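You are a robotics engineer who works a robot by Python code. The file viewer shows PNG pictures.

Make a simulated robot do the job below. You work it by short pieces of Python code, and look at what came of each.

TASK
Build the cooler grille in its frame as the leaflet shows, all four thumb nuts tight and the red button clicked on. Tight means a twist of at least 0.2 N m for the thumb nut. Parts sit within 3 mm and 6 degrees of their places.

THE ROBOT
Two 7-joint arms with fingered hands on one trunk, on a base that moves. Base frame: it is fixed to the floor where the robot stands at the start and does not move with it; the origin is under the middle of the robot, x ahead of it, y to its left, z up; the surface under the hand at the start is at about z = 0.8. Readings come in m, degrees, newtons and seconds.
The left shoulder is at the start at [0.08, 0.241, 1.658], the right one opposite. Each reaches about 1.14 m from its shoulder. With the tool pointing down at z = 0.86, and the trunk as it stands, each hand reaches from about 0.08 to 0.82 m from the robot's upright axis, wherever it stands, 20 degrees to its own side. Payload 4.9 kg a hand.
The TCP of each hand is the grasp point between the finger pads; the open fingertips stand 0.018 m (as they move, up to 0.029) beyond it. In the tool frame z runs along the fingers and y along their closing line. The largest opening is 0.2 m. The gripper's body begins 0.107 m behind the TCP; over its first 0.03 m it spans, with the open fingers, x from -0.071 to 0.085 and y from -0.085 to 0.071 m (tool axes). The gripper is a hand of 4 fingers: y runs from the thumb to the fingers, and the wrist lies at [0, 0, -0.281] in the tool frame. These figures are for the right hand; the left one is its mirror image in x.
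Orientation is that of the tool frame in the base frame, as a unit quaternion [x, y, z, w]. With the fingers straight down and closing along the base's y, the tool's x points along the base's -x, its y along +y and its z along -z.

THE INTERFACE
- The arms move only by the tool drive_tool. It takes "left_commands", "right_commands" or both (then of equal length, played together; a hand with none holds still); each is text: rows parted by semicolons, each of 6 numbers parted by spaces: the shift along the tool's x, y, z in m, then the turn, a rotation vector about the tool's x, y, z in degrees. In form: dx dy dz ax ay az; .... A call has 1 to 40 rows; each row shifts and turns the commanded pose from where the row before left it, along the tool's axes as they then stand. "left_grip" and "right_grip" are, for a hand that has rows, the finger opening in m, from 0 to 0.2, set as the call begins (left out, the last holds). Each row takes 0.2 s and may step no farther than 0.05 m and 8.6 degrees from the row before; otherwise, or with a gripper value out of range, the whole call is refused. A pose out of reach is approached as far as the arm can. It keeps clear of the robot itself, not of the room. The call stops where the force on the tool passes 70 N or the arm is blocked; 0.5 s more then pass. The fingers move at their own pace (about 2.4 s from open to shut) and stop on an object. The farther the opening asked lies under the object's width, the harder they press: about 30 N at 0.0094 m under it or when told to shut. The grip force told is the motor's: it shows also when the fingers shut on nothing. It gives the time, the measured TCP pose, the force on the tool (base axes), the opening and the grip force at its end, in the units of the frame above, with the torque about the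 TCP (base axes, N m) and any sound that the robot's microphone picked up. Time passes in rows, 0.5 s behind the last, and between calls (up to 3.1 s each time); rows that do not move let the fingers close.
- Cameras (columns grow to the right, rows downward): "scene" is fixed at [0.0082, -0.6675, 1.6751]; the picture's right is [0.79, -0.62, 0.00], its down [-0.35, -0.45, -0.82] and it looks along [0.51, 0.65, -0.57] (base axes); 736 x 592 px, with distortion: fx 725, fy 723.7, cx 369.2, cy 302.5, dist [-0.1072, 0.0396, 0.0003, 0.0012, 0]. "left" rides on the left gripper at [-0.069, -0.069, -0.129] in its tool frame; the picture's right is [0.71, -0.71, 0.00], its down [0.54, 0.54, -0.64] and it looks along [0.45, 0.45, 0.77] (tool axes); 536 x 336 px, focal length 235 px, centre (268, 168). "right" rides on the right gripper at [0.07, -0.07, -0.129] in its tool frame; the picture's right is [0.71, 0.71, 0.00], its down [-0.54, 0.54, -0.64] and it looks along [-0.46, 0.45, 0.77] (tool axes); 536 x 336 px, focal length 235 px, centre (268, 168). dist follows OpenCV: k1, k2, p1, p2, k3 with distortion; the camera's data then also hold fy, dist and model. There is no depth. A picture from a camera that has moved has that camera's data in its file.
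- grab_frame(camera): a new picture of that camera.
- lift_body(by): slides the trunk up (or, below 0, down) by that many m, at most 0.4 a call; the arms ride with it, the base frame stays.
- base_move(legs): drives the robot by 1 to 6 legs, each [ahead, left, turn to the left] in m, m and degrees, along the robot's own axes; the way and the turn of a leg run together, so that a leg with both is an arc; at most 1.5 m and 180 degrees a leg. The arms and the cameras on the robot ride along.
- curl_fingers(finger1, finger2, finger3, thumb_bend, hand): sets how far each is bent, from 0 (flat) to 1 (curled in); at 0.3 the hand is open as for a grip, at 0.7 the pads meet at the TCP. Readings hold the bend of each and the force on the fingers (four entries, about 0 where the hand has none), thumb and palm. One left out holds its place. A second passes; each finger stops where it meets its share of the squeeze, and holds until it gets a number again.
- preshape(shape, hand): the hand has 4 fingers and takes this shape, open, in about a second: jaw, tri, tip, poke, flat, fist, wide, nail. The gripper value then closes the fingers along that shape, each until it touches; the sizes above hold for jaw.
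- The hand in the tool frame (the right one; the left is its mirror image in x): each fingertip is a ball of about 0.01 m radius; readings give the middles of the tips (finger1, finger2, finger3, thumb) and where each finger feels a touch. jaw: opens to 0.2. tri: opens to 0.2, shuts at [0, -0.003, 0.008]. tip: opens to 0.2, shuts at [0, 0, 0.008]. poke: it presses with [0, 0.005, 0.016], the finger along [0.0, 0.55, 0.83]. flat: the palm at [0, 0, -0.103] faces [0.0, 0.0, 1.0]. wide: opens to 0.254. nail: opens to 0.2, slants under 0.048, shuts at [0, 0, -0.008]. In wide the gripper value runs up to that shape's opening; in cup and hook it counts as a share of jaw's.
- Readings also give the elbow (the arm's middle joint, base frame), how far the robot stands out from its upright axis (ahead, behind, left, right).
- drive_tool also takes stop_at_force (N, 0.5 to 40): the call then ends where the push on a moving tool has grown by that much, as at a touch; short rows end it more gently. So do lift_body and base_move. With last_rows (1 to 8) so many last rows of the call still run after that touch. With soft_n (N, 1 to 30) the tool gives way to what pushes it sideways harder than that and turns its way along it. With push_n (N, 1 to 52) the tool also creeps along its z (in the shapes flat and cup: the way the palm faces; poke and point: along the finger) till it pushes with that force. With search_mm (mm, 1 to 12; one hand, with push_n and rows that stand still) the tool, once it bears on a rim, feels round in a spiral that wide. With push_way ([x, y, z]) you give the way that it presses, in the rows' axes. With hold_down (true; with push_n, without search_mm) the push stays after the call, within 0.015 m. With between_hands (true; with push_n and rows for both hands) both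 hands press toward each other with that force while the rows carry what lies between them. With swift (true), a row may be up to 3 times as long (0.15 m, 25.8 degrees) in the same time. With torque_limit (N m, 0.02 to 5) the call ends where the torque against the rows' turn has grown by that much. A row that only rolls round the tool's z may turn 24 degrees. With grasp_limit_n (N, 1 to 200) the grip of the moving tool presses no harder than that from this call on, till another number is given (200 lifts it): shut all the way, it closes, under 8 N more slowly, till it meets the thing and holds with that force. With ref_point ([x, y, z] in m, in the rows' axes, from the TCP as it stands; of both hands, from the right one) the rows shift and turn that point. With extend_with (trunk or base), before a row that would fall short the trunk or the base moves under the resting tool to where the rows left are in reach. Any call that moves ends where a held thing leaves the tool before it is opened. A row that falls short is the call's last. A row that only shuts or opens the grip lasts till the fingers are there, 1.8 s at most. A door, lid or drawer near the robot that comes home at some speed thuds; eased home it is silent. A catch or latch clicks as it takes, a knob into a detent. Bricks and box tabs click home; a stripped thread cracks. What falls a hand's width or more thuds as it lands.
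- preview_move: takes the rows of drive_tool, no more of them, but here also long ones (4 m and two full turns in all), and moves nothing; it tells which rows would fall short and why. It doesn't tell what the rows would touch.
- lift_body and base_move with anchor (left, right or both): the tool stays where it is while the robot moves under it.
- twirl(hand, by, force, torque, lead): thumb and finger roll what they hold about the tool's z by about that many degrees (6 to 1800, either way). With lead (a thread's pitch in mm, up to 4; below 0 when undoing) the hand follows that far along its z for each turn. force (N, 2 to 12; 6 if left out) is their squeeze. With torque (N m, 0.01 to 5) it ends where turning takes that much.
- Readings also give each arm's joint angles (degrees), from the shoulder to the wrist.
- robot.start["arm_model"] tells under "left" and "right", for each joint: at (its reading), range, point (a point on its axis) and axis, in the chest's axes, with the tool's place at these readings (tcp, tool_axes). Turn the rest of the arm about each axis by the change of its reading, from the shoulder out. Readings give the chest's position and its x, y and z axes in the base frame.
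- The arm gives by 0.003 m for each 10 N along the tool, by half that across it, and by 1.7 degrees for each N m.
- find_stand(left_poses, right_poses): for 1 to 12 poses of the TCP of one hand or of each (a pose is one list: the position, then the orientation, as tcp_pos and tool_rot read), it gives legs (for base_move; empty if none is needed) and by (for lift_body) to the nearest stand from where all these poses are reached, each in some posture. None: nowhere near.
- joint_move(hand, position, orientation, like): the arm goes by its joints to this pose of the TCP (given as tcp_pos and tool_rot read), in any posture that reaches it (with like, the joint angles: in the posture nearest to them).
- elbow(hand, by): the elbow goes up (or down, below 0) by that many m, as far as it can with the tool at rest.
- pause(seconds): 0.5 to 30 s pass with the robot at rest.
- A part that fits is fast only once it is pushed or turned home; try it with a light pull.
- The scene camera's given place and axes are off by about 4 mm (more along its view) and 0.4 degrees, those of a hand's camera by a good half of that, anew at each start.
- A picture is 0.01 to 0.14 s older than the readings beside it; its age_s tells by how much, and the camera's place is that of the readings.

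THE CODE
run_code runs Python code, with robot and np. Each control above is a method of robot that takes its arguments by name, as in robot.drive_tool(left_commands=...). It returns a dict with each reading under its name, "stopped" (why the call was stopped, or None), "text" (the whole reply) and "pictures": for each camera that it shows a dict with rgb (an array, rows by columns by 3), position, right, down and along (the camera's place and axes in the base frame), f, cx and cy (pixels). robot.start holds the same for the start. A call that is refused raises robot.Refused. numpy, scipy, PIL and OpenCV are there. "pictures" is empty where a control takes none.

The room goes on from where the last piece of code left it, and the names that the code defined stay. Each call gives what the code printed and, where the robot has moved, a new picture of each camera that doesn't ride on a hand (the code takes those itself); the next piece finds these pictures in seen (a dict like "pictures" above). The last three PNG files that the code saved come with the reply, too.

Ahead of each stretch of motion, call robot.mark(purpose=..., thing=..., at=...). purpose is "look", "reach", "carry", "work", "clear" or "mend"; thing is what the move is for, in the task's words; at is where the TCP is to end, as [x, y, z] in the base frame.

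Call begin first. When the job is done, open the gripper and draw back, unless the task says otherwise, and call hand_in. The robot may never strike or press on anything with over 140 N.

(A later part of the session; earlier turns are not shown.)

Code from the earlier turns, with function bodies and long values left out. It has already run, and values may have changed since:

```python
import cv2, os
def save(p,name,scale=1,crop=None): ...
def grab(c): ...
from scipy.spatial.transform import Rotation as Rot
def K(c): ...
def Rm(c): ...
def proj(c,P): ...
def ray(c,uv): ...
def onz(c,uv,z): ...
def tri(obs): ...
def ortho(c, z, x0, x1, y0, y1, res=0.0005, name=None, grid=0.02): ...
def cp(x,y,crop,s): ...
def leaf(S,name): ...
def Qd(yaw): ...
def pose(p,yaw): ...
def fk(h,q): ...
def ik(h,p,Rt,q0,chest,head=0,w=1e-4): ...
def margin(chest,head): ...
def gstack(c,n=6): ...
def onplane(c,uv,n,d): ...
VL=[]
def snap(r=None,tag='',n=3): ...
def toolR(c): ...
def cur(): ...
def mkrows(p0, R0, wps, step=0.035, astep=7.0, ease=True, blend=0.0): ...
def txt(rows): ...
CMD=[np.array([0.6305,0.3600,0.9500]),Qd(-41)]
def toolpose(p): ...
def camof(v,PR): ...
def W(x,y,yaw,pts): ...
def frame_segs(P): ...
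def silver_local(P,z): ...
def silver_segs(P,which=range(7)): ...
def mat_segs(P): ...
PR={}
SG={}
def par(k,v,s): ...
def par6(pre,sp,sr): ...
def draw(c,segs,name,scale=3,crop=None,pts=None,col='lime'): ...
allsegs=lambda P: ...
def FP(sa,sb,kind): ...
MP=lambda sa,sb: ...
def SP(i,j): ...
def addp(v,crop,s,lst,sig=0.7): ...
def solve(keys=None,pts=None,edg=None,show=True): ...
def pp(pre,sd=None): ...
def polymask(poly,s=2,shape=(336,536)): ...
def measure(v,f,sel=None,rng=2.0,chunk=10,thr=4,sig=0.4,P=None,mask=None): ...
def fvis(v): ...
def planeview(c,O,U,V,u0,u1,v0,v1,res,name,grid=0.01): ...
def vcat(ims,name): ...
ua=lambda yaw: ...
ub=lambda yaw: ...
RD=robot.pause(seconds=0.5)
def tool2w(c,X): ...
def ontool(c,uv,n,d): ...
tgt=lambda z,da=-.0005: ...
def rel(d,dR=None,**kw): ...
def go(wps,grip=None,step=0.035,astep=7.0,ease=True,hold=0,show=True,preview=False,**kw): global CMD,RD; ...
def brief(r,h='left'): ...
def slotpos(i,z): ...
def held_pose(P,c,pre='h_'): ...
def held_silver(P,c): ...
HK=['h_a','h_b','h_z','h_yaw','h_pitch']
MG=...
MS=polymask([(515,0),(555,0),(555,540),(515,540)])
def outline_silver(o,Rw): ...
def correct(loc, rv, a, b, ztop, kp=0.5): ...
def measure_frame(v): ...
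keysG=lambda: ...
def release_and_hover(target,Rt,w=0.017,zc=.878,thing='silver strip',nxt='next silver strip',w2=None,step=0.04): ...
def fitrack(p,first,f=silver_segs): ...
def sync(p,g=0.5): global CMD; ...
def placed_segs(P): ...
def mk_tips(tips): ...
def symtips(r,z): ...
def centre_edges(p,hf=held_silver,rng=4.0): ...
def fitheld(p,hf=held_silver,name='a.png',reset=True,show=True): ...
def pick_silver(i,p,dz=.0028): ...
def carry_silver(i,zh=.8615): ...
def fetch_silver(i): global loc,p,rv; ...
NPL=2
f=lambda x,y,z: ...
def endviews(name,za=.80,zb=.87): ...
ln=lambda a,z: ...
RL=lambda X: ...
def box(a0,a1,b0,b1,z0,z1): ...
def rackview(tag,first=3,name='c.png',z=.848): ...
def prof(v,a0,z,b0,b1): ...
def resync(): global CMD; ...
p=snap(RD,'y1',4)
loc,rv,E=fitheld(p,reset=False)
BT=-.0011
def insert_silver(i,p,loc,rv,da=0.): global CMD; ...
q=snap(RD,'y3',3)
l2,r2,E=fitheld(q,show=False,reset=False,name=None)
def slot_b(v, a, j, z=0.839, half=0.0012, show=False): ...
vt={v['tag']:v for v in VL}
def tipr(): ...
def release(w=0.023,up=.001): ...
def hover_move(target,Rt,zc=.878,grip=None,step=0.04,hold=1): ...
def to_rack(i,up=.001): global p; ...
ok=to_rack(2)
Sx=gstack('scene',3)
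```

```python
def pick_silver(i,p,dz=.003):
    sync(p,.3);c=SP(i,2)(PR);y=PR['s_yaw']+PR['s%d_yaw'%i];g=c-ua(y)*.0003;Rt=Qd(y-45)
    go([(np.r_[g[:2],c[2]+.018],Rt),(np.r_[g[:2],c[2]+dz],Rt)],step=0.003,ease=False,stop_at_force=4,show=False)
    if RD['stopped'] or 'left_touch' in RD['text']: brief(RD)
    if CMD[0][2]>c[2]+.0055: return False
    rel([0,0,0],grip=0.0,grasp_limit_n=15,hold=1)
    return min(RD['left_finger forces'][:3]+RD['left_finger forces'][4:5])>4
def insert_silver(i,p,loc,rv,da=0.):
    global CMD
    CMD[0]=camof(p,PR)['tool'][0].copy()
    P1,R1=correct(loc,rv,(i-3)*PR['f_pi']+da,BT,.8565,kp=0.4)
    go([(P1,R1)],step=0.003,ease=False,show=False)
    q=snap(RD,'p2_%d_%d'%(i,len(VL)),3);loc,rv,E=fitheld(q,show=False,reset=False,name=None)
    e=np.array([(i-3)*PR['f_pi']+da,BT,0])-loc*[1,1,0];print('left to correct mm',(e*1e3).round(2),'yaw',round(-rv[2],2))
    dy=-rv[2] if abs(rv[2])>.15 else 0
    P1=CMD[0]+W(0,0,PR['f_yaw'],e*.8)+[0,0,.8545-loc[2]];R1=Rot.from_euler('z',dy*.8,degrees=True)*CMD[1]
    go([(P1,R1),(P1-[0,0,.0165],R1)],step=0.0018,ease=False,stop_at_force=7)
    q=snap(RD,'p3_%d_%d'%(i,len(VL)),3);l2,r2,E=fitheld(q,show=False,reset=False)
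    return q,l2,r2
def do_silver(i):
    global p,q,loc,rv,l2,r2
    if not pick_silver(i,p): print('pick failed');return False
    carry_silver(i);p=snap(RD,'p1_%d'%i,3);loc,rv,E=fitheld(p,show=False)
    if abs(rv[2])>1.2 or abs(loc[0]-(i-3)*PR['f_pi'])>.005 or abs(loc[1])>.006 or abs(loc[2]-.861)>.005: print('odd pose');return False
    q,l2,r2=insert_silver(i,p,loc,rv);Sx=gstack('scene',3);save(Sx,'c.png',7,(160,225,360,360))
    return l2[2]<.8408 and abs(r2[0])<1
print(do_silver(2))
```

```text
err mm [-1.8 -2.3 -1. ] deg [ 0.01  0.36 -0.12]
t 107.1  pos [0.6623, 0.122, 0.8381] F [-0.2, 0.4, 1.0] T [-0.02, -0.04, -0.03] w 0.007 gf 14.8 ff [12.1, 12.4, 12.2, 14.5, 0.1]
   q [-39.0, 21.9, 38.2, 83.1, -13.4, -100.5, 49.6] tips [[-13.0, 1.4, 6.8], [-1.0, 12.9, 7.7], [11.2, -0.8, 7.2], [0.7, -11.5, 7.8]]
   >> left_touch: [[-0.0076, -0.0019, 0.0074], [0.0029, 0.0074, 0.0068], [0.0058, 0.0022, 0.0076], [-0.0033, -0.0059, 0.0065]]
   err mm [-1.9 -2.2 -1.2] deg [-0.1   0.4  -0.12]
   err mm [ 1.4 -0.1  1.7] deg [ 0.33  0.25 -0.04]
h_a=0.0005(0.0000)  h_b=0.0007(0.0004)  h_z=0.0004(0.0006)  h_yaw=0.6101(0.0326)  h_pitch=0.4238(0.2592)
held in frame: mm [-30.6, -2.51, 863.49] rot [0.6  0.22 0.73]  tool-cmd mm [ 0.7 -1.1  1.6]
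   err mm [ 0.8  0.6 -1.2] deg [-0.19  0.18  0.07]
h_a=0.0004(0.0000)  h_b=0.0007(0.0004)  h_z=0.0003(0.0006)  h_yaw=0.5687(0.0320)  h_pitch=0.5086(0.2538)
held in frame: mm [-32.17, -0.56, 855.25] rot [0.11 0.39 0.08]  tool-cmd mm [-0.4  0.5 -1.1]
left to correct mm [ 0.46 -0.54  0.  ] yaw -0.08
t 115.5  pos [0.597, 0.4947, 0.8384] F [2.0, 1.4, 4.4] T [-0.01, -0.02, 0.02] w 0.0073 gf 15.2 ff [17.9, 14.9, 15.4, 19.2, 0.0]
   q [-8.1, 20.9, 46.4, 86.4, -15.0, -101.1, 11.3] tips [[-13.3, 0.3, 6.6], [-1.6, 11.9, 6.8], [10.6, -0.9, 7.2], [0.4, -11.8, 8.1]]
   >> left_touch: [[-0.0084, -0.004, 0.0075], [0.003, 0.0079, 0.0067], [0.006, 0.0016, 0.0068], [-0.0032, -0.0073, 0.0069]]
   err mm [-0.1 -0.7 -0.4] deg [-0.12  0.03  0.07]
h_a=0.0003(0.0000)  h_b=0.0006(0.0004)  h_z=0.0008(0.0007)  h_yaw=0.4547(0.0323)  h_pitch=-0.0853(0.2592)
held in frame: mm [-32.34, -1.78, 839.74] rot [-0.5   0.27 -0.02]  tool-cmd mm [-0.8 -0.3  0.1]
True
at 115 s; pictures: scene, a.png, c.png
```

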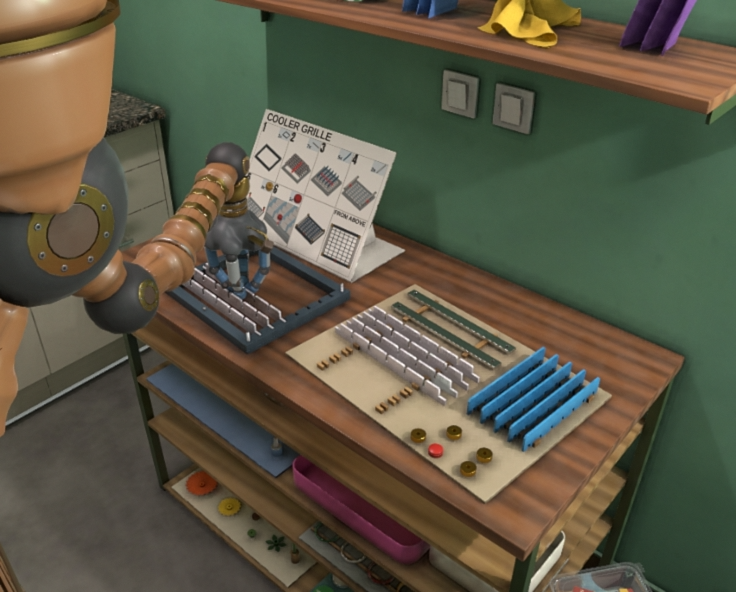

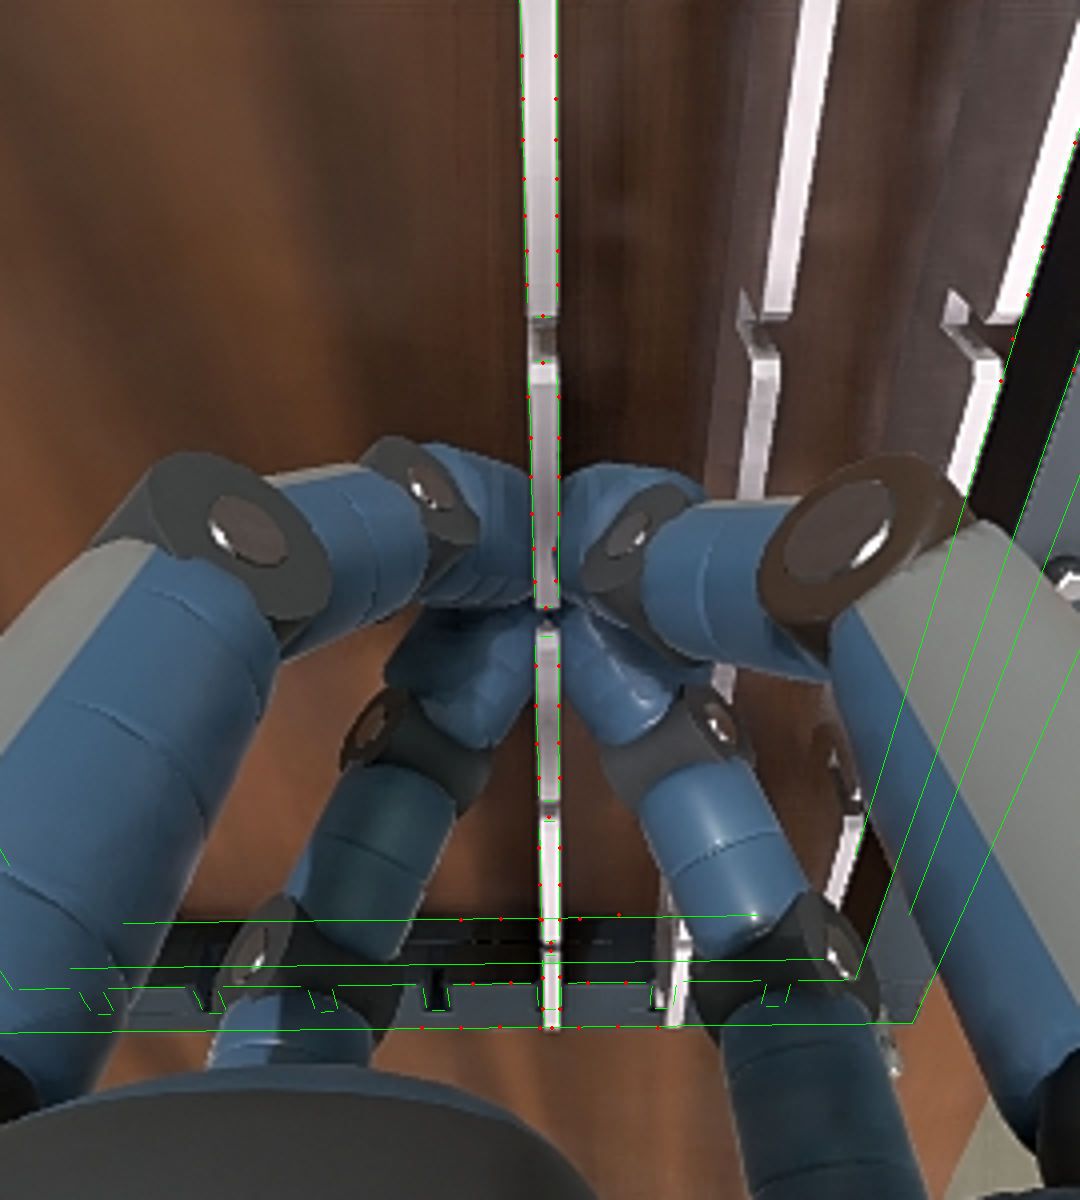

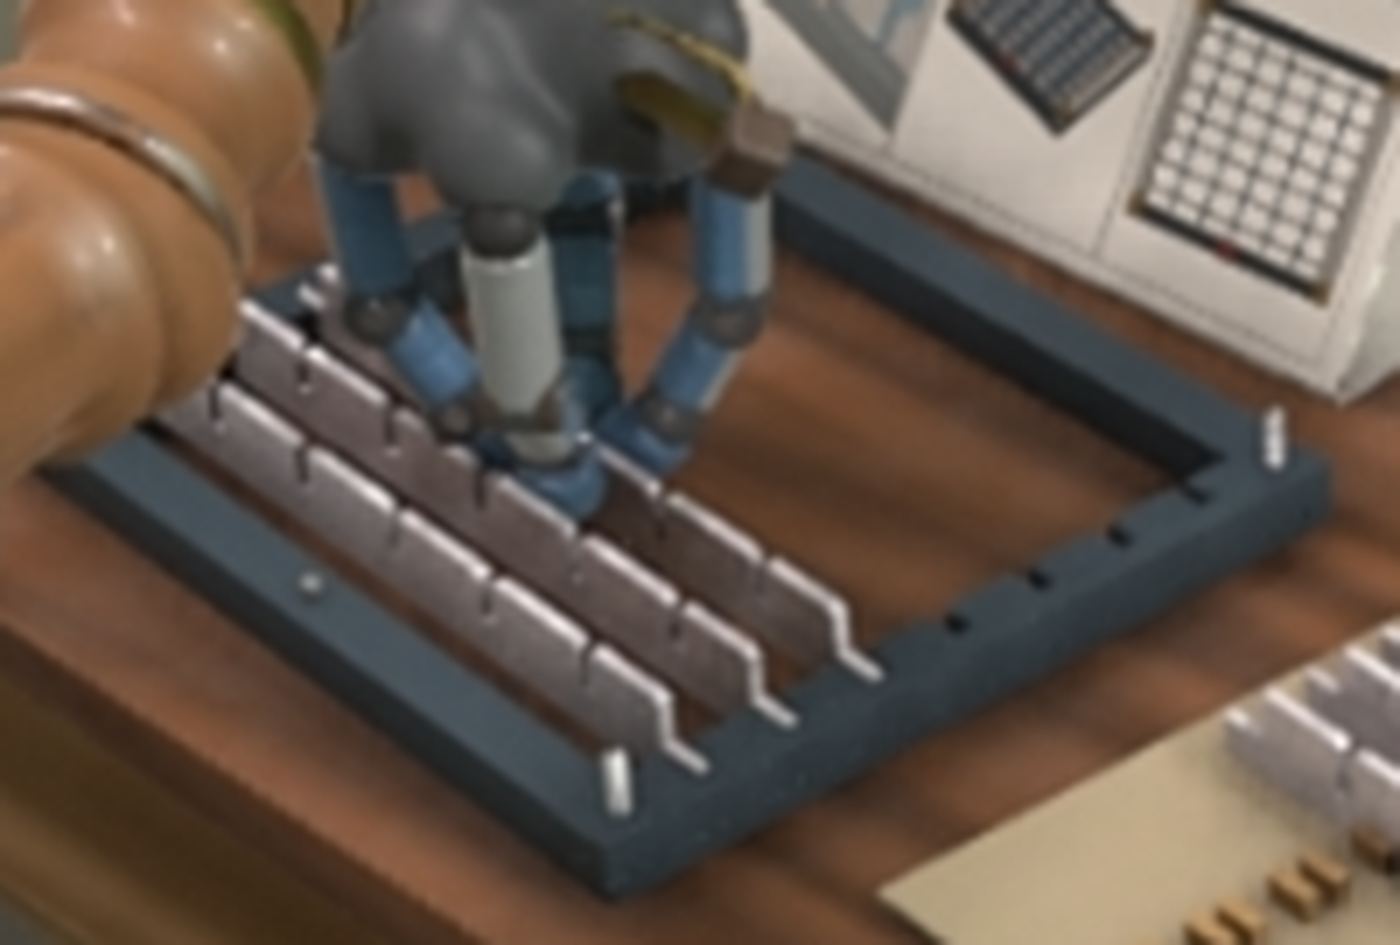

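```python
PR['g_z']=.8390
def strips_mask(v,n):
    c=camof(v,PR);m=np.zeros((336,536),np.uint8)
    for i in range(n):
        a=(i-3)*PR['f_pi'];bs=np.linspace(-.134,.134,15)
        for b0,b1 in zip(bs[:-1],bs[1:]):
            X=W(PR['f_x'],PR['f_y'],PR['f_yaw'],[[a+s*.002,b,z] for s in(-1,1) for b in(b0,b1) for z in(.8095,.839)]);u=proj(c,X)
            if u.min()>-3000: cv2.fillConvexPoly(m,cv2.convexHull(u.round().astype(np.int32)),1)
    return cv2.dilate(m,np.ones((5,5),np.uint8))
def fitheld(p,hf=held_silver,name='a.png',reset=True,show=True):
    par6('v'+p['tag']+'_',.0004,.08);p['mask']=MG
    if reset:
        for k,v,s in zip(HK,[0,0.0005,.0005,0,0],[.003,.0015,.003,2,.5]): par(k,v,s)
    gk=['g%d_a'%i for i in range(NPL)]
    for k in gk: par(k,0,.0004)
    ks=HK+[k for k in PR if k.startswith('v'+p['tag']+'_')]+gk
    mk=MG&(1-strips_mask(p,NPL))&(1-MS)
    for rg in (3.0,1.5,1.2):
        E=[measure(p,hf,lambda n:n=='side',rng=rg,thr=8,mask=MS,sig=.3),centre_edges(p,hf,rg+1.5),measure(p,frame_segs,fvis(p),rng=min(rg,1.6),mask=mk),measure(p,placed_segs,lambda n:n.startswith('side'),rng=min(rg,2),thr=15,sig=.6)]
        sd=solve(ks,[],E,show=show and rg<1.3)
    pp('h_')
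    c=camof(p,PR);o,Rw=held_pose(PR,c)
    loc=W(0,0,-PR['f_yaw'],o-[PR['f_x'],PR['f_y'],0]);rv=(Rot.from_euler('z',-PR['f_yaw'],degrees=True)*Rw).as_rotvec(degrees=True)
    print('held in frame: mm',(loc*1e3).round(2).tolist(),'rot',rv.round(2),' tool-cmd mm',((c['tool'][0]-CMD[0])*1e3).round(1))
    if name: draw(c,np.concatenate([hf(PR,c)[1],frame_segs(PR)[1]]),name,3,(0,0,536,300),np.concatenate([e[4] for e in E]))
    return loc,rv,E
NPL=2;fitheld(q,reset=False,name=None)
def release(w=0.028,up=.004):
    rel([0,0,up],grip=w,hold=1,show=False)
    print('   released: r',(tipr()*1e3).round(1),'ff',RD['left_finger forces'])
    if tipr().min()<.0185:
        rel([0,0,.001],grip=w+.005,hold=1,show=False);print('   wider: r',(tipr()*1e3).round(1),'ff',RD['left_finger forces'])
    return tipr().min()>=.0185
NPL=3
ok=to_rack(3,up=.004)
if ok: print(do_silver(3))
```

```text
edge p3_2_40 held_silver 44 med|r| px 0.12
 edge p3_2_40 held_silver 7 med|r| px 0.43
 edge p3_2_40 frame_segs 78 med|r| px 0.25
 edge p3_2_40 placed_segs 38 med|r| px 0.04
h_a=0.0003  h_b=0.0006  h_z=0.0008  h_yaw=0.4547  h_pitch=-0.0849
held in frame: mm [-32.25, -1.63, 839.77] rot [-0.48  0.29 -0.  ]  tool-cmd mm [-0.8 -0.1  0.1]
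   err mm [-2.2 -0.5 -3.4] deg [-0.15  0.29  0.07]
   released: r [18.7 17.9 17.1 18.1] ff [0.0, 0.0, 0.1, 0.0, 0.0, 0.0]
   err mm [ 0.4 -1.2 -1.4] deg [ 0.06  0.21 -0.18]
   wider: r [26.6 26.3 24.9 25.6] ff [0.1, 0.1, 5.2, 0.0, 0.1, 0.0]
   err mm [-1.9  0.4 -1. ] deg [-0.19  0.18  0.18]
t 121.6  pos [0.6936, 0.1286, 0.8601] F [1.2, 0.5, -0.2] T [-0.01, -0.02, 0.02] w 0.017 gf 0.0 ff [0.0, 0.0, 0.1, 0.0, 0.0]
   q [-36.6, 26.5, 38.7, 80.0, -16.5, -100.8, 46.9] tips [[-18.7, 0.1, 8.4], [-1.1, 18.1, 7.8], [18.1, -0.3, 7.6], [-0.2, -18.6, 7.7]]
   err mm [-0.2  0.1 -0.9] deg [ 0.15  0.07 -0.22]
strip rel. to tool mm [  0.42  -0.91 -23.9 ] dyaw 0.02 n 88
tip r [18.7 18.1 18.1 18.6]
   err mm [-0.2 -1.9 -0.5] deg [ 0.25  0.03 -0.11]
t 124.4  pos [0.6929, 0.1269, 0.8387] F [0.2, -1.1, -0.4] T [-0.05, 0.02, 0.0] w 0.0082 gf 14.7 ff [12.3, 12.4, 11.8, 12.8, 0.0]
   q [-36.4, 26.1, 38.7, 77.5, -16.1, -98.0, 47.5] tips [[-13.2, 2.0, 7.0], [-1.1, 12.2, 7.6], [11.9, -0.5, 6.4], [0.1, -12.0, 7.0]]
   >> left_touch: [[-0.0075, -0.0018, 0.0076], [0.0024, 0.0068, 0.0071], [0.0062, 0.0023, 0.0076], [-0.0031, -0.007, 0.0068]]
   err mm [-0.4 -1.9 -0.6] deg [ 0.25  0.03 -0.11]
   err mm [ 0.8  0.2 -0.2] deg [ 0.18  0.18 -0.04]
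h_a=0.0003  h_b=0.0008  h_z=-0.0003  h_yaw=0.2116  h_pitch=0.1347
held in frame: mm [0.23, -0.58, 860.51] rot [0.34 0.28 0.17]  tool-cmd mm [-0.2  0.6 -0.7]
   err mm [ 0.9 -2.1 -1.5] deg [-0.01 -0.06  0.02]
h_a=0.0004  h_b=0.0010  h_z=-0.0006  h_yaw=0.0570  h_pitch=0.2634
held in frame: mm [0.1, -2.23, 855.51] rot [0.2  0.13 0.  ]  tool-cmd mm [ 0.2 -1.3 -0.6]
left to correct mm [-0.1   1.13  0.  ] yaw -0.0
t 132.5 STOPPED pos [0.6286, 0.4983, 0.8449] F [-0.1, 0.5, -0.2] T [-0.1, -0.02, -0.02] w 0.0091 gf 15.0 ff [17.3, 15.1, 14.6, 18.3, 0.0]
   q [-6.1, 25.2, 45.2, 81.9, -17.5, -99.8, 11.6] tips [[-12.0, -0.5, 7.5], [0.2, 11.7, 6.5], [11.9, -0.1, 7.4], [0.1, -12.0, 7.0]]
   >> left_touch: [[-0.0068, -0.0042, 0.0072], [0.0026, 0.0072, 0.0074], [0.0069, 0.0026, 0.007], [-0.0046, -0.0076, 0.0068]]
   >> stopped in row 9 (left hand): the force on the tool changed by as much as was asked; the commanded pose now lies on the row's line, as far along as the tool got
   err mm [ 0.4 -1.6  0. ] deg [-0.16 -0.13  0.02]
h_a=0.0004  h_b=0.0024  h_z=-0.0026  h_yaw=-0.0100  h_pitch=-1.1767
held in frame: mm [-0.15, 0.33, 842.3] rot [-1.51  0.04 -0.08]  tool-cmd mm [-0. -1.  0.]
False
at 132 s; pictures: scene, a.png, c.png
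```

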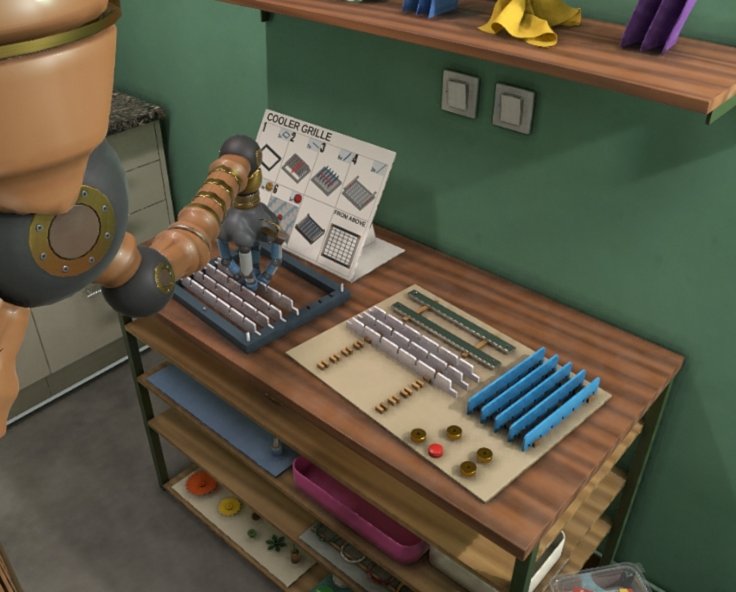

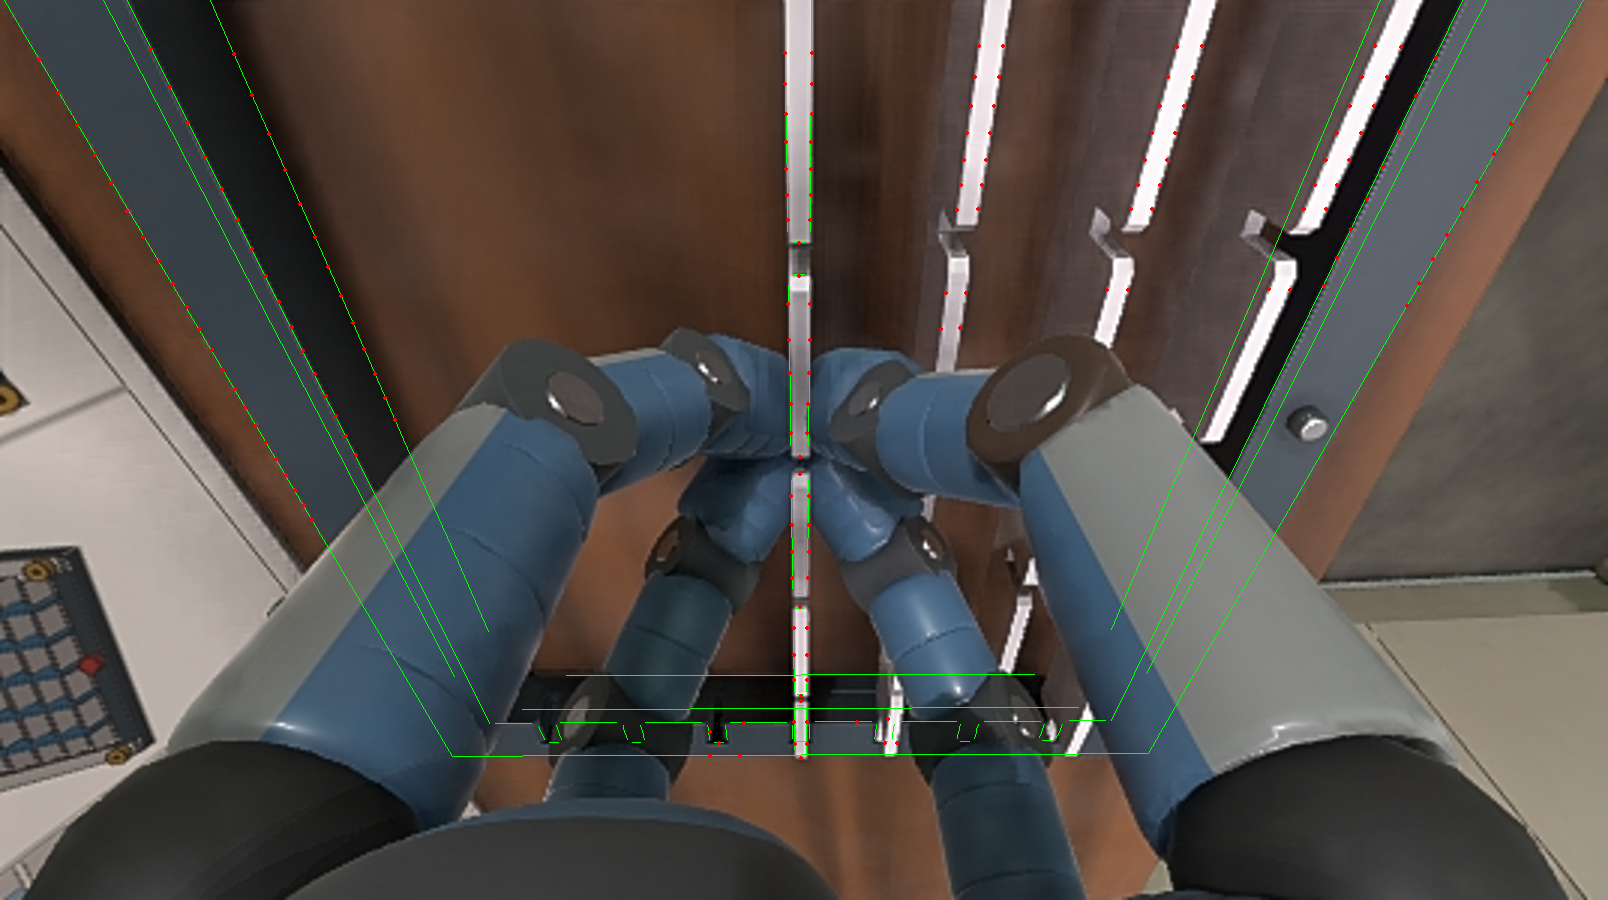

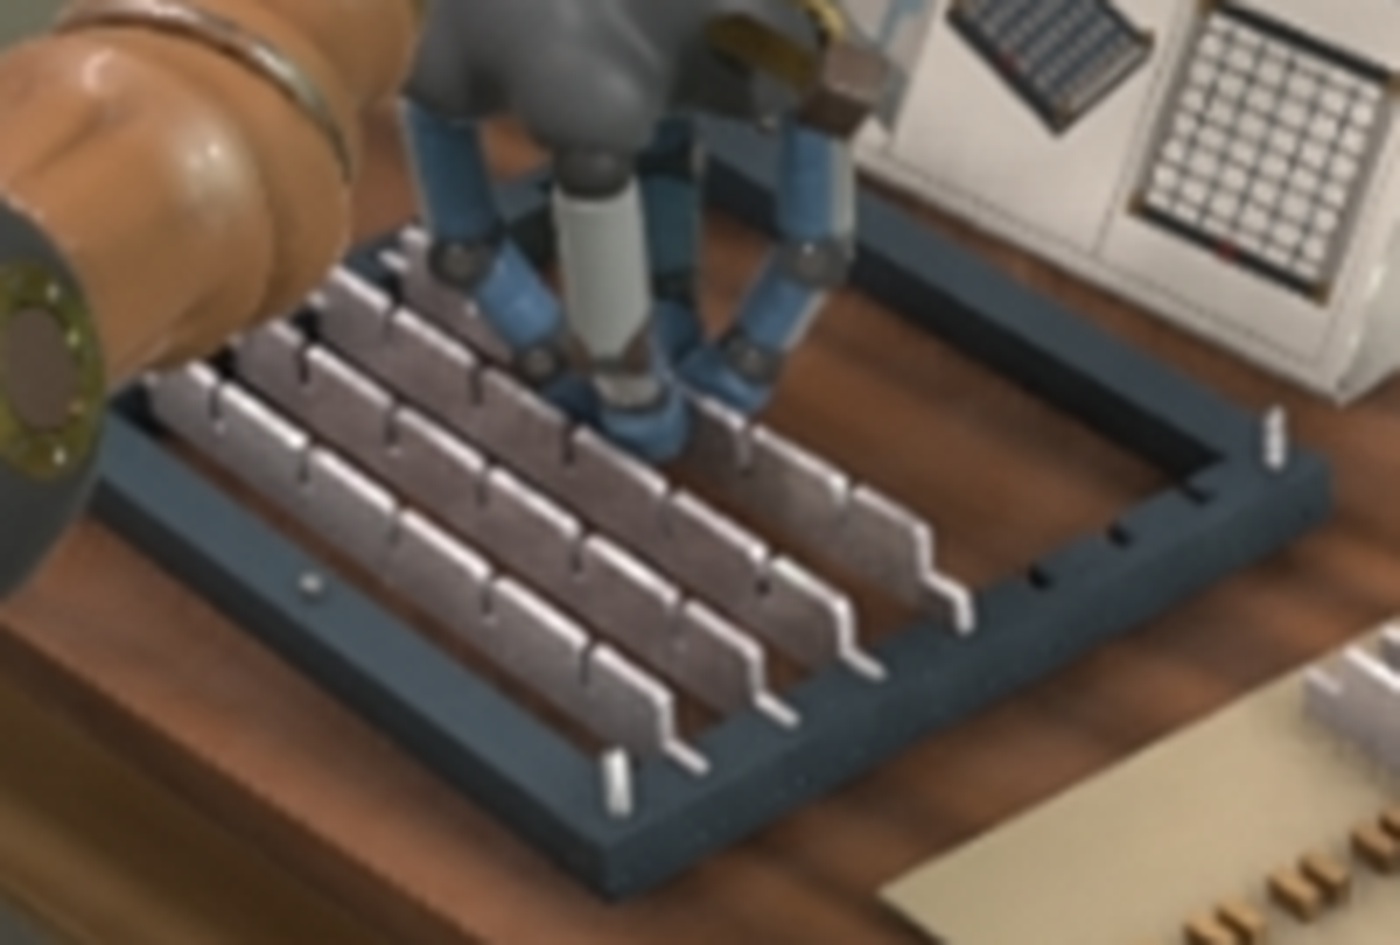

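```python
BT=-.0006
rel(ub(PR['f_yaw'])*.0016+[0,0,.0015],step=.001,ease=False,show=False)
rel([0,0,-.0095],step=.0016,ease=False,stop_at_force=7)
q=snap(RD,'p4_3',3);l2,r2,E=fitheld(q,show=False,reset=True,name=None);Sx=gstack('scene',3);save(Sx,'c.png',7,(160,225,360,360))
```

```text
err mm [ 0.4 -2.1 -0.2] deg [-0.05 -0.16  0.02]
t 135.3  pos [0.6293, 0.5003, 0.8383] F [0.7, -0.3, 3.3] T [-0.01, 0.0, 0.03] w 0.0086 gf 15.3 ff [17.4, 15.9, 15.8, 17.4, 0.0]
   q [-5.8, 25.1, 45.2, 80.9, -17.4, -98.7, 11.7] tips [[-12.0, -0.5, 7.5], [0.2, 11.7, 6.5], [11.9, -0.1, 7.4], [0.1, -12.0, 7.0]]
   >> left_touch: [[-0.0081, -0.0039, 0.0067], [0.0033, 0.0079, 0.0071], [0.0058, 0.0031, 0.0075], [-0.0034, -0.0069, 0.007]]
   err mm [ 1.2 -1.2  1.4] deg [ 0.1  -0.09 -0.01]
h_a=0.0002  h_b=0.0008  h_z=-0.0002  h_yaw=-0.0129  h_pitch=0.1160
held in frame: mm [-0.22, -0.17, 838.25] rot [ 0.01 -0.09 -0.07]  tool-cmd mm [ 0.2 -1.5  1.6]
at 135 s; pictures: scene, c.png
```

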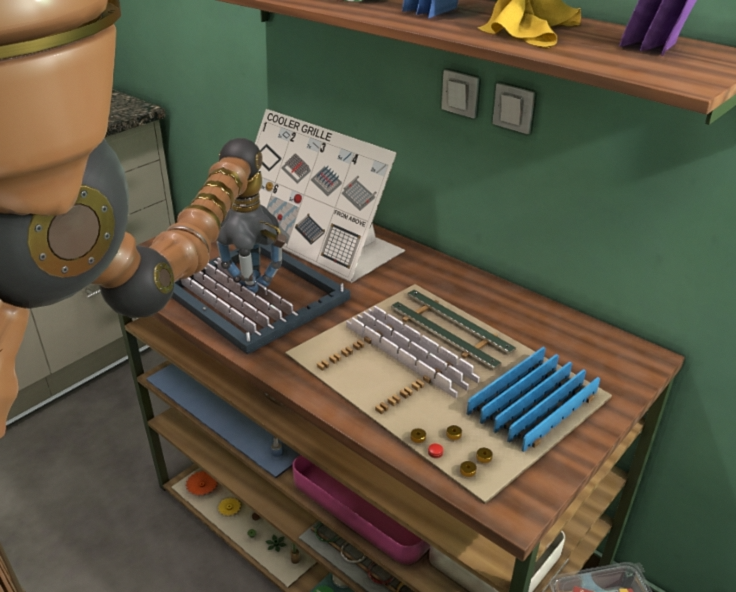

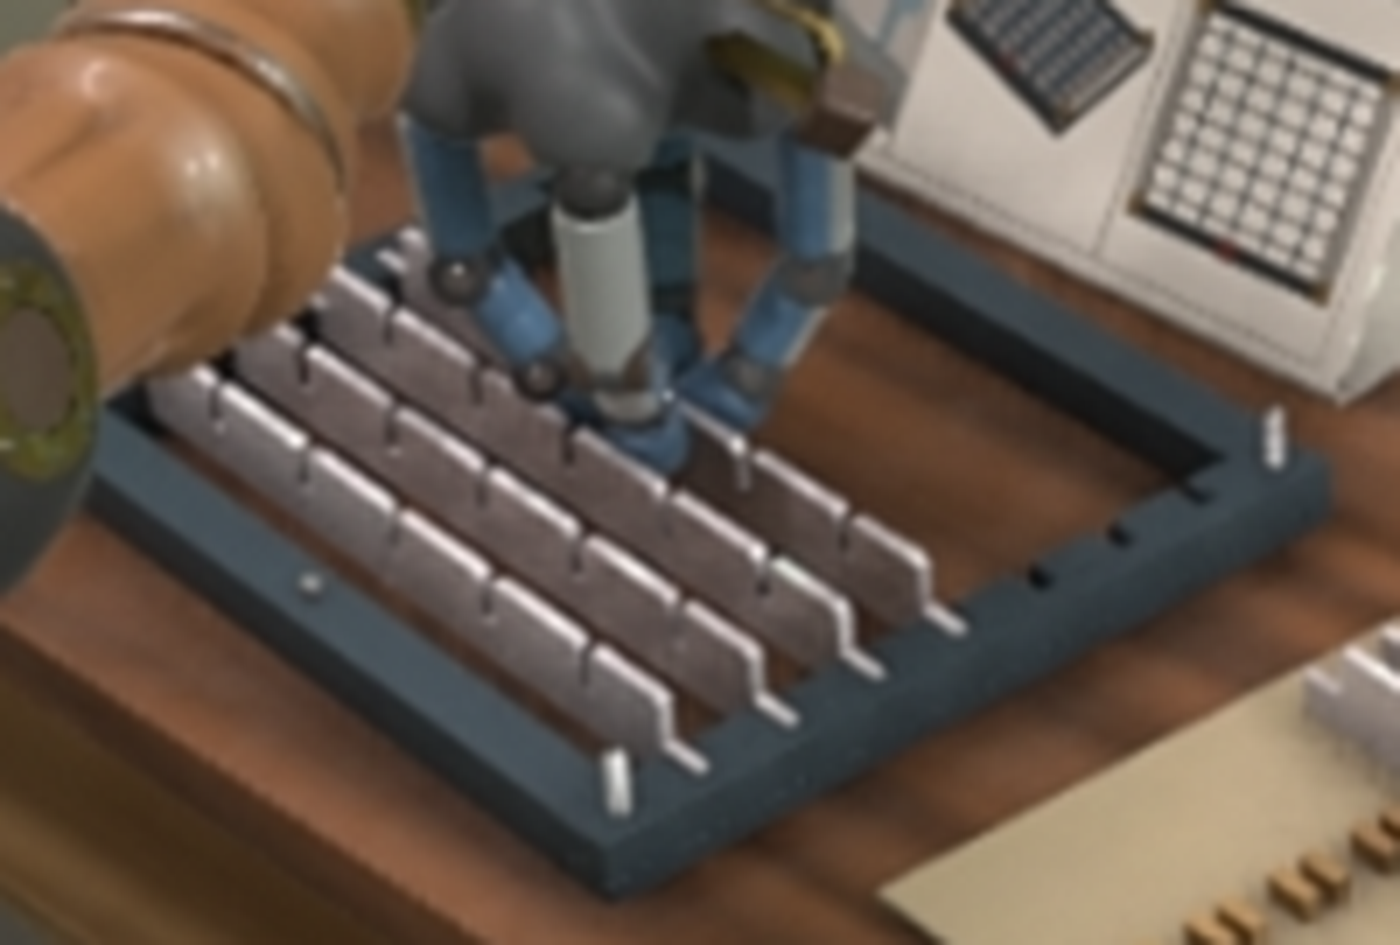

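```python
def release(w=0.030,up=.007):
    rel([0,0,up],grip=w,step=.004,ease=False,hold=1,show=False)
    print('   released: r',(tipr()*1e3).round(1),'ff',RD['left_finger forces'])
    if tipr().min()<.0172:
        rel([0,0,.003],grip=w+.005,hold=1,show=False);print('   wider: r',(tipr()*1e3).round(1),'ff',RD['left_finger forces'])
    return tipr().min()>=.0172
def insert_silver(i,p,loc,rv,da=0.):
    global CMD
    CMD[0]=camof(p,PR)['tool'][0].copy()
    P1,R1=correct(loc,rv,(i-3)*PR['f_pi']+da,BT+.0004,.8575,kp=0.3)
    go([(P1,R1)],step=0.003,ease=False,show=False)
    q=snap(RD,'p2_%d_%d'%(i,len(VL)),3);loc,rv,E=fitheld(q,show=False,reset=False,name=None)
    e=np.array([(i-3)*PR['f_pi']+da,BT,0])-loc*[1,1,0];print('left to correct mm',(e*1e3).round(2),'yaw',round(-rv[2],2))
    dy=-rv[2] if abs(rv[2])>.15 else 0
    P1=CMD[0]+W(0,0,PR['f_yaw'],e*1.0)+[0,0,.855-loc[2]];R1=Rot.from_euler('z',dy*.8,degrees=True)*CMD[1]
    go([(P1,R1),(P1-[0,0,.0172],R1)],step=0.0018,ease=False,stop_at_force=7)
    q=snap(RD,'p3_%d_%d'%(i,len(VL)),3);l2,r2,E=fitheld(q,show=False,reset=False,name=None)
    return q,l2,r2
NPL=4
ok=to_rack(4,up=.007)
if ok: print(do_silver(4))
```

```text
err mm [ 0.9 -2.1 -1. ] deg [ 0.1  -0.09 -0.01]
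   released: r [24.7 23.5 21.7 23.8] ff [0.1, 0.0, 1.6, 0.0, 0.0, 0.0]
   err mm [ 0.5 -1.2  0.4] deg [-0.01 -0.06 -0.01]
t 140.3  pos [0.7227, 0.1292, 0.8625] F [-0.2, -0.1, 0.4] T [-0.02, 0.03, -0.01] w 0.0174 gf 0.0 ff [0.0, 0.0, 0.0, 0.1, 0.1]
   q [-33.3, 30.3, 37.4, 74.4, -18.0, -98.7, 46.2] tips [[-18.3, -0.6, 8.0], [0.2, 19.3, 8.5], [17.2, -0.9, 8.4], [0.2, -18.1, 8.4]]
   err mm [-1.1 -1.6  1.5] deg [-0.04 -0.11 -0.11]
strip rel. to tool mm [  0.56   1.74 -26.52] dyaw 0.06 n 70
tip r [18.3 19.3 17.2 18.1]
   err mm [-0.1  0.2 -1.2] deg [ 0.04  0.11 -0.05]
t 142.2  pos [0.7229, 0.1314, 0.8381] F [-0.1, -0.1, 1.3] T [-0.02, -0.01, -0.02] w 0.0174 gf 0.1 ff [0.9, 0.7, 0.1, 0.1, 0.0]
   q [-32.5, 30.2, 37.4, 71.1, -17.8, -95.6, 46.4] tips [[-18.3, -0.6, 8.0], [0.3, 18.0, 7.8], [17.2, -0.9, 8.4], [0.2, -18.1, 8.4]]
   >> left_touch: [[-0.0415, 0.0031, 0.0], [-0.003, 0.041, -0.0004], -, -]
t 143.3  pos [0.7234, 0.1307, 0.838] F [0.1, -0.6, 0.1] T [-0.02, -0.02, 0.01] w 0.0091 gf 15.3 ff [12.3, 13.0, 11.9, 13.4, 0.0]
   q [-32.5, 30.2, 37.4, 71.1, -17.8, -95.5, 46.4] tips [[-11.3, 0.9, 7.3], [-0.8, 12.1, 7.3], [11.7, -0.5, 7.3], [0.4, -12.1, 7.2]]
   >> left_touch: [[-0.007, -0.0018, 0.0064], [0.0017, 0.0066, 0.0073], [0.006, 0.0016, 0.0069], [-0.0029, -0.0074, 0.0075]]
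   err mm [ 0.4 -0.5 -1.3] deg [ 0.04  0.11 -0.05]
   err mm [ 0.8  1.  -1.7] deg [ 0.18  0.18 -0.29]
h_a=0.0005  h_b=-0.0003  h_z=0.0004  h_yaw=0.1376  h_pitch=0.1588
held in frame: mm [32.64, -1.22, 860.09] rot [0.36 0.09 0.04]  tool-cmd mm [ 0.3  1.2 -1.8]
   err mm [ 0.9 -0.1  0.3] deg [ 0.29  0.19 -0.25]
h_a=0.0005  h_b=-0.0008  h_z=0.0008  h_yaw=0.0276  h_pitch=0.1691
held in frame: mm [31.88, -0.75, 857.9] rot [ 0.42  0.09 -0.08]  tool-cmd mm [ 0.2 -0.1  0.1]
left to correct mm [-0.18  0.15  0.  ] yaw 0.08
t 152.0  pos [0.6618, 0.5032, 0.8373] F [0.0, -0.5, 3.0] T [-0.07, 0.01, 0.01] w 0.0092 gf 14.7 ff [16.9, 14.9, 16.5, 16.4, 0.0]
   q [-2.5, 29.0, 42.3, 74.4, -19.3, -96.2, 12.8] tips [[-12.7, 0.8, 6.7], [-1.0, 11.6, 7.2], [11.9, 0.2, 6.3], [0.4, -12.1, 7.2]]
   >> left_touch: [[-0.0067, -0.0038, 0.0073], [0.003, 0.0061, 0.0064], [0.0073, 0.003, 0.0075], [-0.0045, -0.0071, 0.0072]]
   err mm [ 2.4 -1.2  0.3] deg [ 0.29  0.19 -0.25]
h_a=0.0003  h_b=-0.0006  h_z=0.0010  h_yaw=0.0329  h_pitch=-0.1989
held in frame: mm [32.02, -0.96, 838.36] rot [ 0.01  0.19 -0.08]  tool-cmd mm [ 0.8 -0.5  0.4]
True
at 152 s; pictures: scene, a.png, c.png
```

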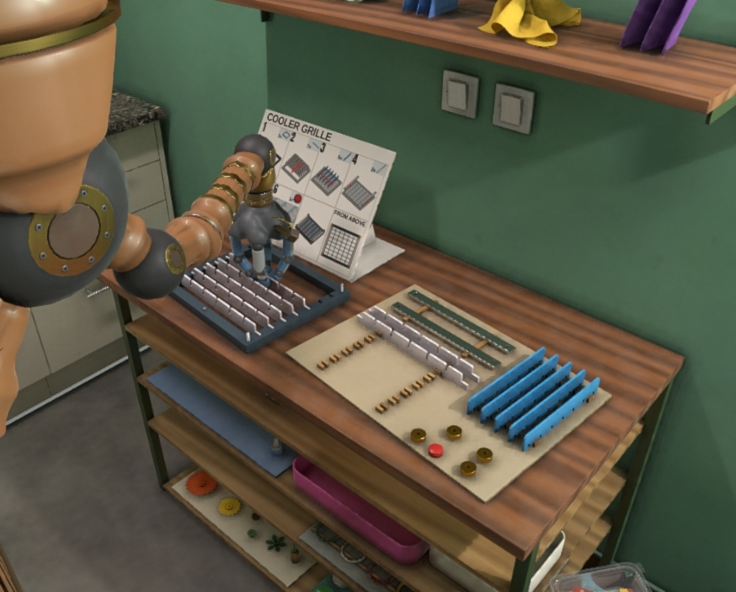

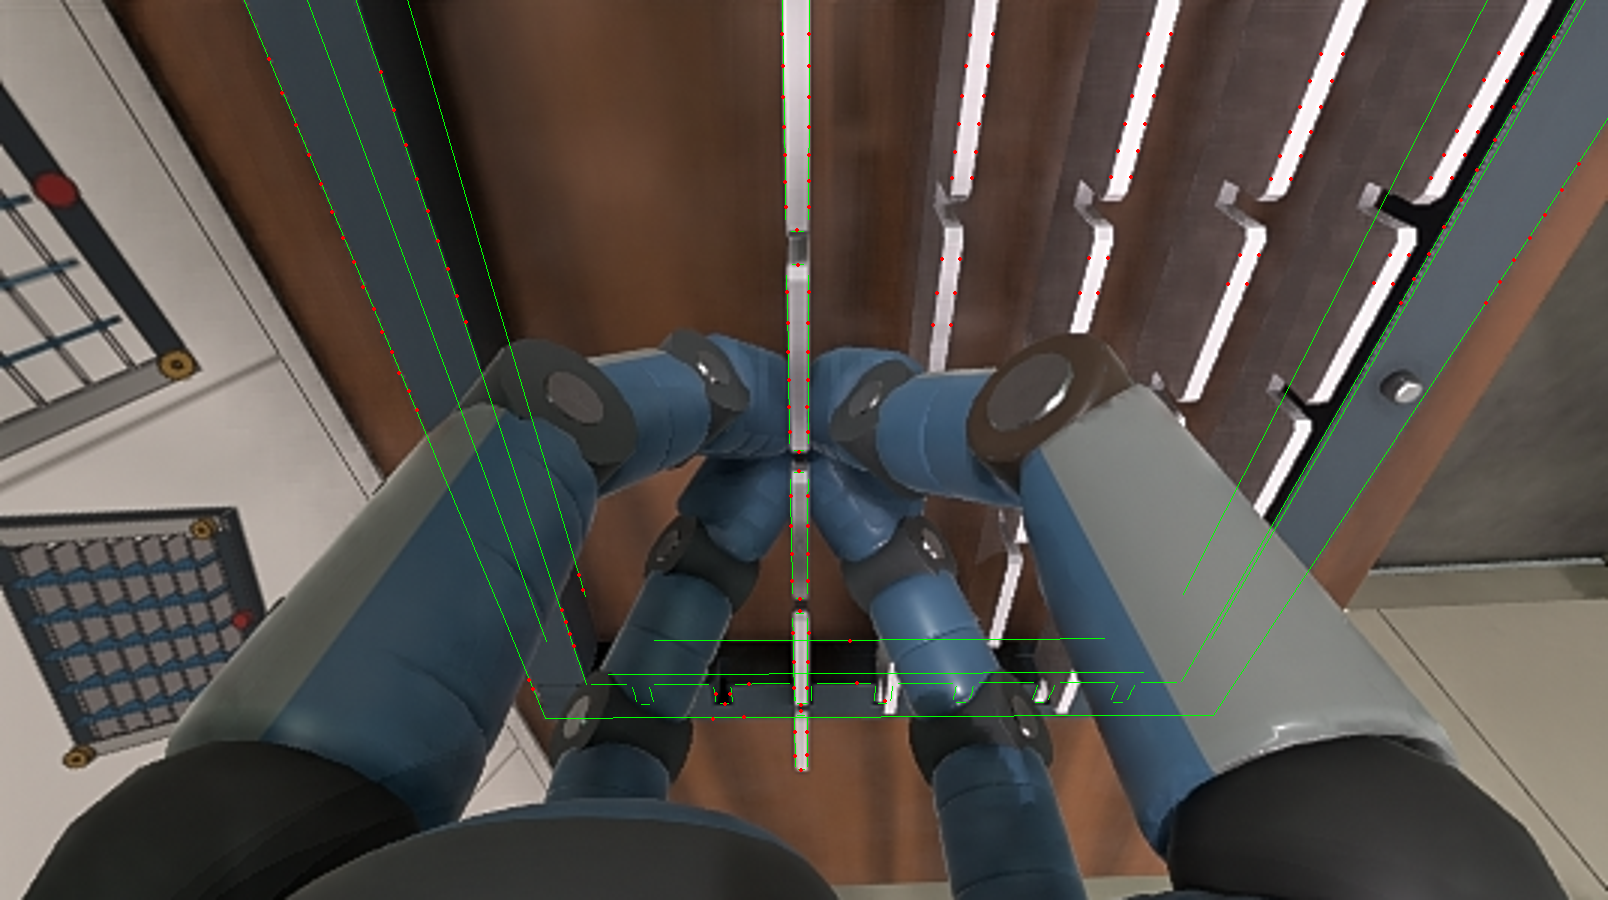

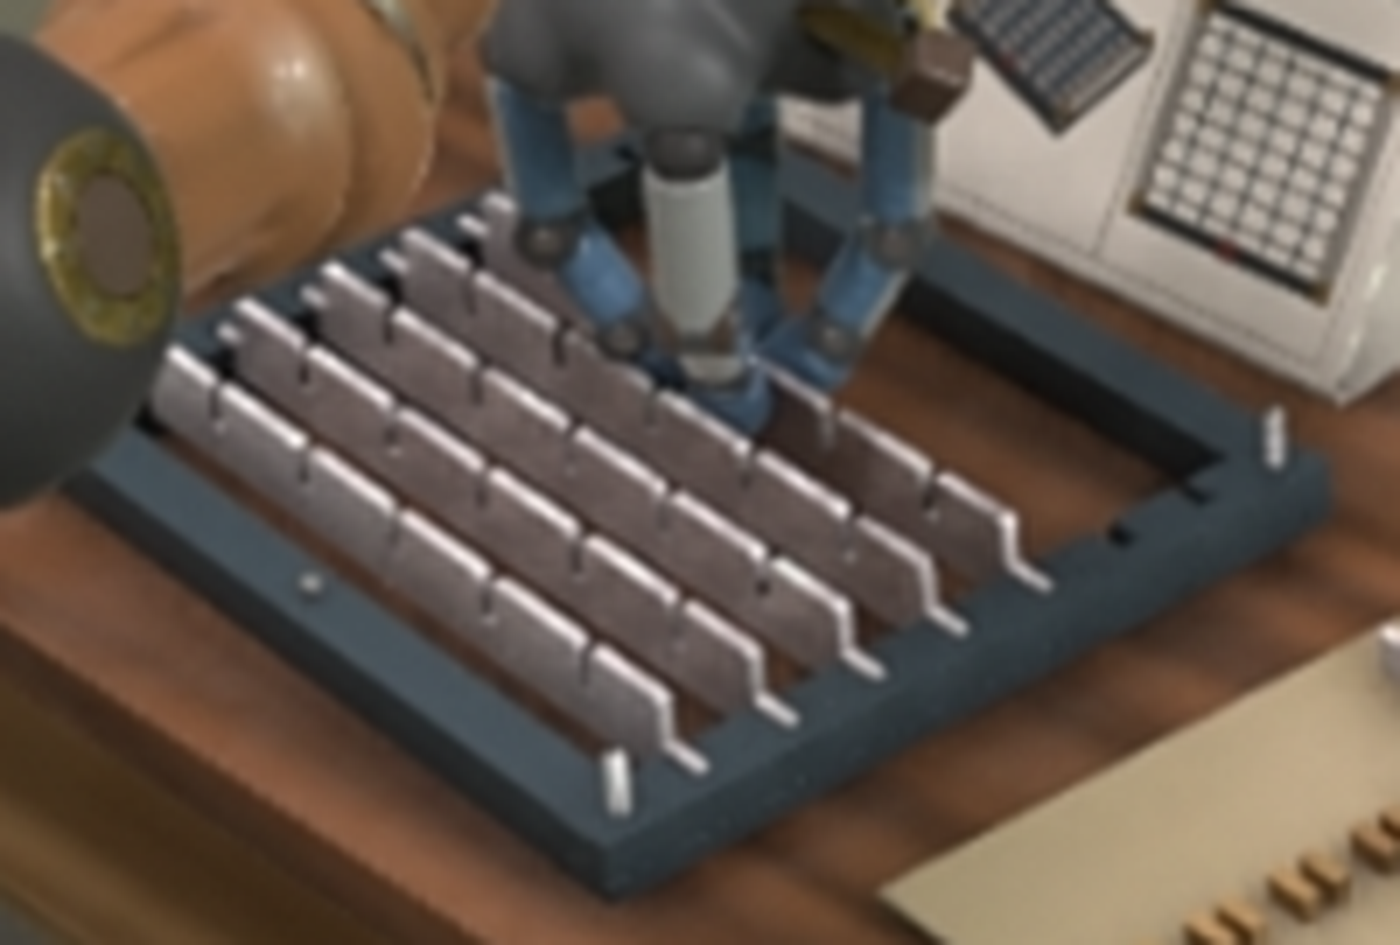

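```python
NPL=5
ok=to_rack(5,up=.007)
if ok: print(do_silver(5))
```

```text
err mm [ 2.5 -0.8 -1.4] deg [ 0.29  0.19 -0.25]
   released: r [25.5 24.5 23.2 25.2] ff [0.0, 0.0, 1.5, 0.0, 0.1, 0.0]
   err mm [ 2.8 -2.7 -0.7] deg [ 0.29  0.19 -0.25]
t 157.4  pos [0.7562, 0.1322, 0.8596] F [-0.1, -0.2, 0.7] T [0.03, 0.01, 0.03] w 0.0168 gf 0.0 ff [0.0, 0.0, 0.0, 0.0, 0.0]
   q [-30.2, 35.1, 37.6, 66.5, -20.6, -95.1, 45.5] tips [[-19.2, 0.6, 7.9], [0.7, 18.5, 8.2], [17.8, 0.2, 7.9], [0.1, -18.4, 8.3]]
   err mm [ 2.5 -1.1 -1.4] deg [ 0.07 -0.15  0.25]
strip rel. to tool mm [ -2.75   0.12 -23.42] dyaw -0.36 n 51
tip r [19.2 18.5 17.8 18.4]
   err mm [ 0.6 -0.6  1.7] deg [-0.17  0.19 -0.06]
t 160.4  pos [0.7521, 0.1337, 0.8407] F [0.8, -0.7, 1.0] T [-0.02, -0.01, -0.05] w 0.0087 gf 14.8 ff [12.6, 12.4, 10.4, 13.4, 0.0]
   q [-29.9, 34.7, 37.6, 64.4, -20.2, -93.0, 45.6] tips [[-11.7, 0.4, 7.3], [-1.1, 12.1, 7.1], [12.2, -1.4, 7.0], [-0.2, -11.8, 6.9]]
   >> left_touch: [[-0.0065, -0.0025, 0.0068], [0.0017, 0.0073, 0.0076], [0.0074, 0.0019, 0.0063], [-0.0031, -0.0069, 0.0071]]
   err mm [-0.7  0.6  1.4] deg [-0.17  0.19 -0.06]
   err mm [-1.1 -0.8  0.6] deg [ 0.08  0.22 -0.15]
h_a=0.0002  h_b=0.0001  h_z=-0.0025  h_yaw=0.4907  h_pitch=0.4424
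held in frame: mm [61.2, -2.83, 859.26] rot [0.53 0.29 0.47]  tool-cmd mm [-2.3 -1.2  0.2]
   err mm [ 1.3 -0.9 -0.1] deg [-0.02  0.2  -0.03]
h_a=0.0002  h_b=-0.0004  h_z=-0.0015  h_yaw=0.3904  h_pitch=0.4610
held in frame: mm [64.91, -1.01, 858.09] rot [0.35 0.12 0.05]  tool-cmd mm [ 1.6 -0.1 -0.4]
left to correct mm [-1.5   0.41  0.  ] yaw -0.05
t 169.0  pos [0.692, 0.5075, 0.8413] F [2.3, 0.6, 0.8] T [-0.04, -0.05, 0.05] w 0.0088 gf 15.0 ff [18.5, 14.9, 14.6, 17.0, 0.1]
   q [-0.4, 33.5, 41.5, 68.0, -21.3, -94.1, 13.0] tips [[-11.8, -0.2, 6.5], [-0.1, 11.8, 6.7], [12.4, -1.7, 7.0], [-0.2, -11.8, 6.9]]
   >> left_touch: [[-0.0075, -0.0041, 0.0075], [0.003, 0.0078, 0.0064], [0.0068, 0.0023, 0.0061], [-0.0038, -0.0069, 0.0071]]
   err mm [2.1 0.1 1.6] deg [-0.06  0.09 -0.03]
h_a=0.0001  h_b=-0.0001  h_z=-0.0020  h_yaw=0.3632  h_pitch=0.1988
held in frame: mm [63.27, -0.26, 838.84] rot [ 0.02  0.15 -0.01]  tool-cmd mm [ 1.5 -0.1  1.2]
True
at 169 s; pictures: scene, a.png, c.png
```

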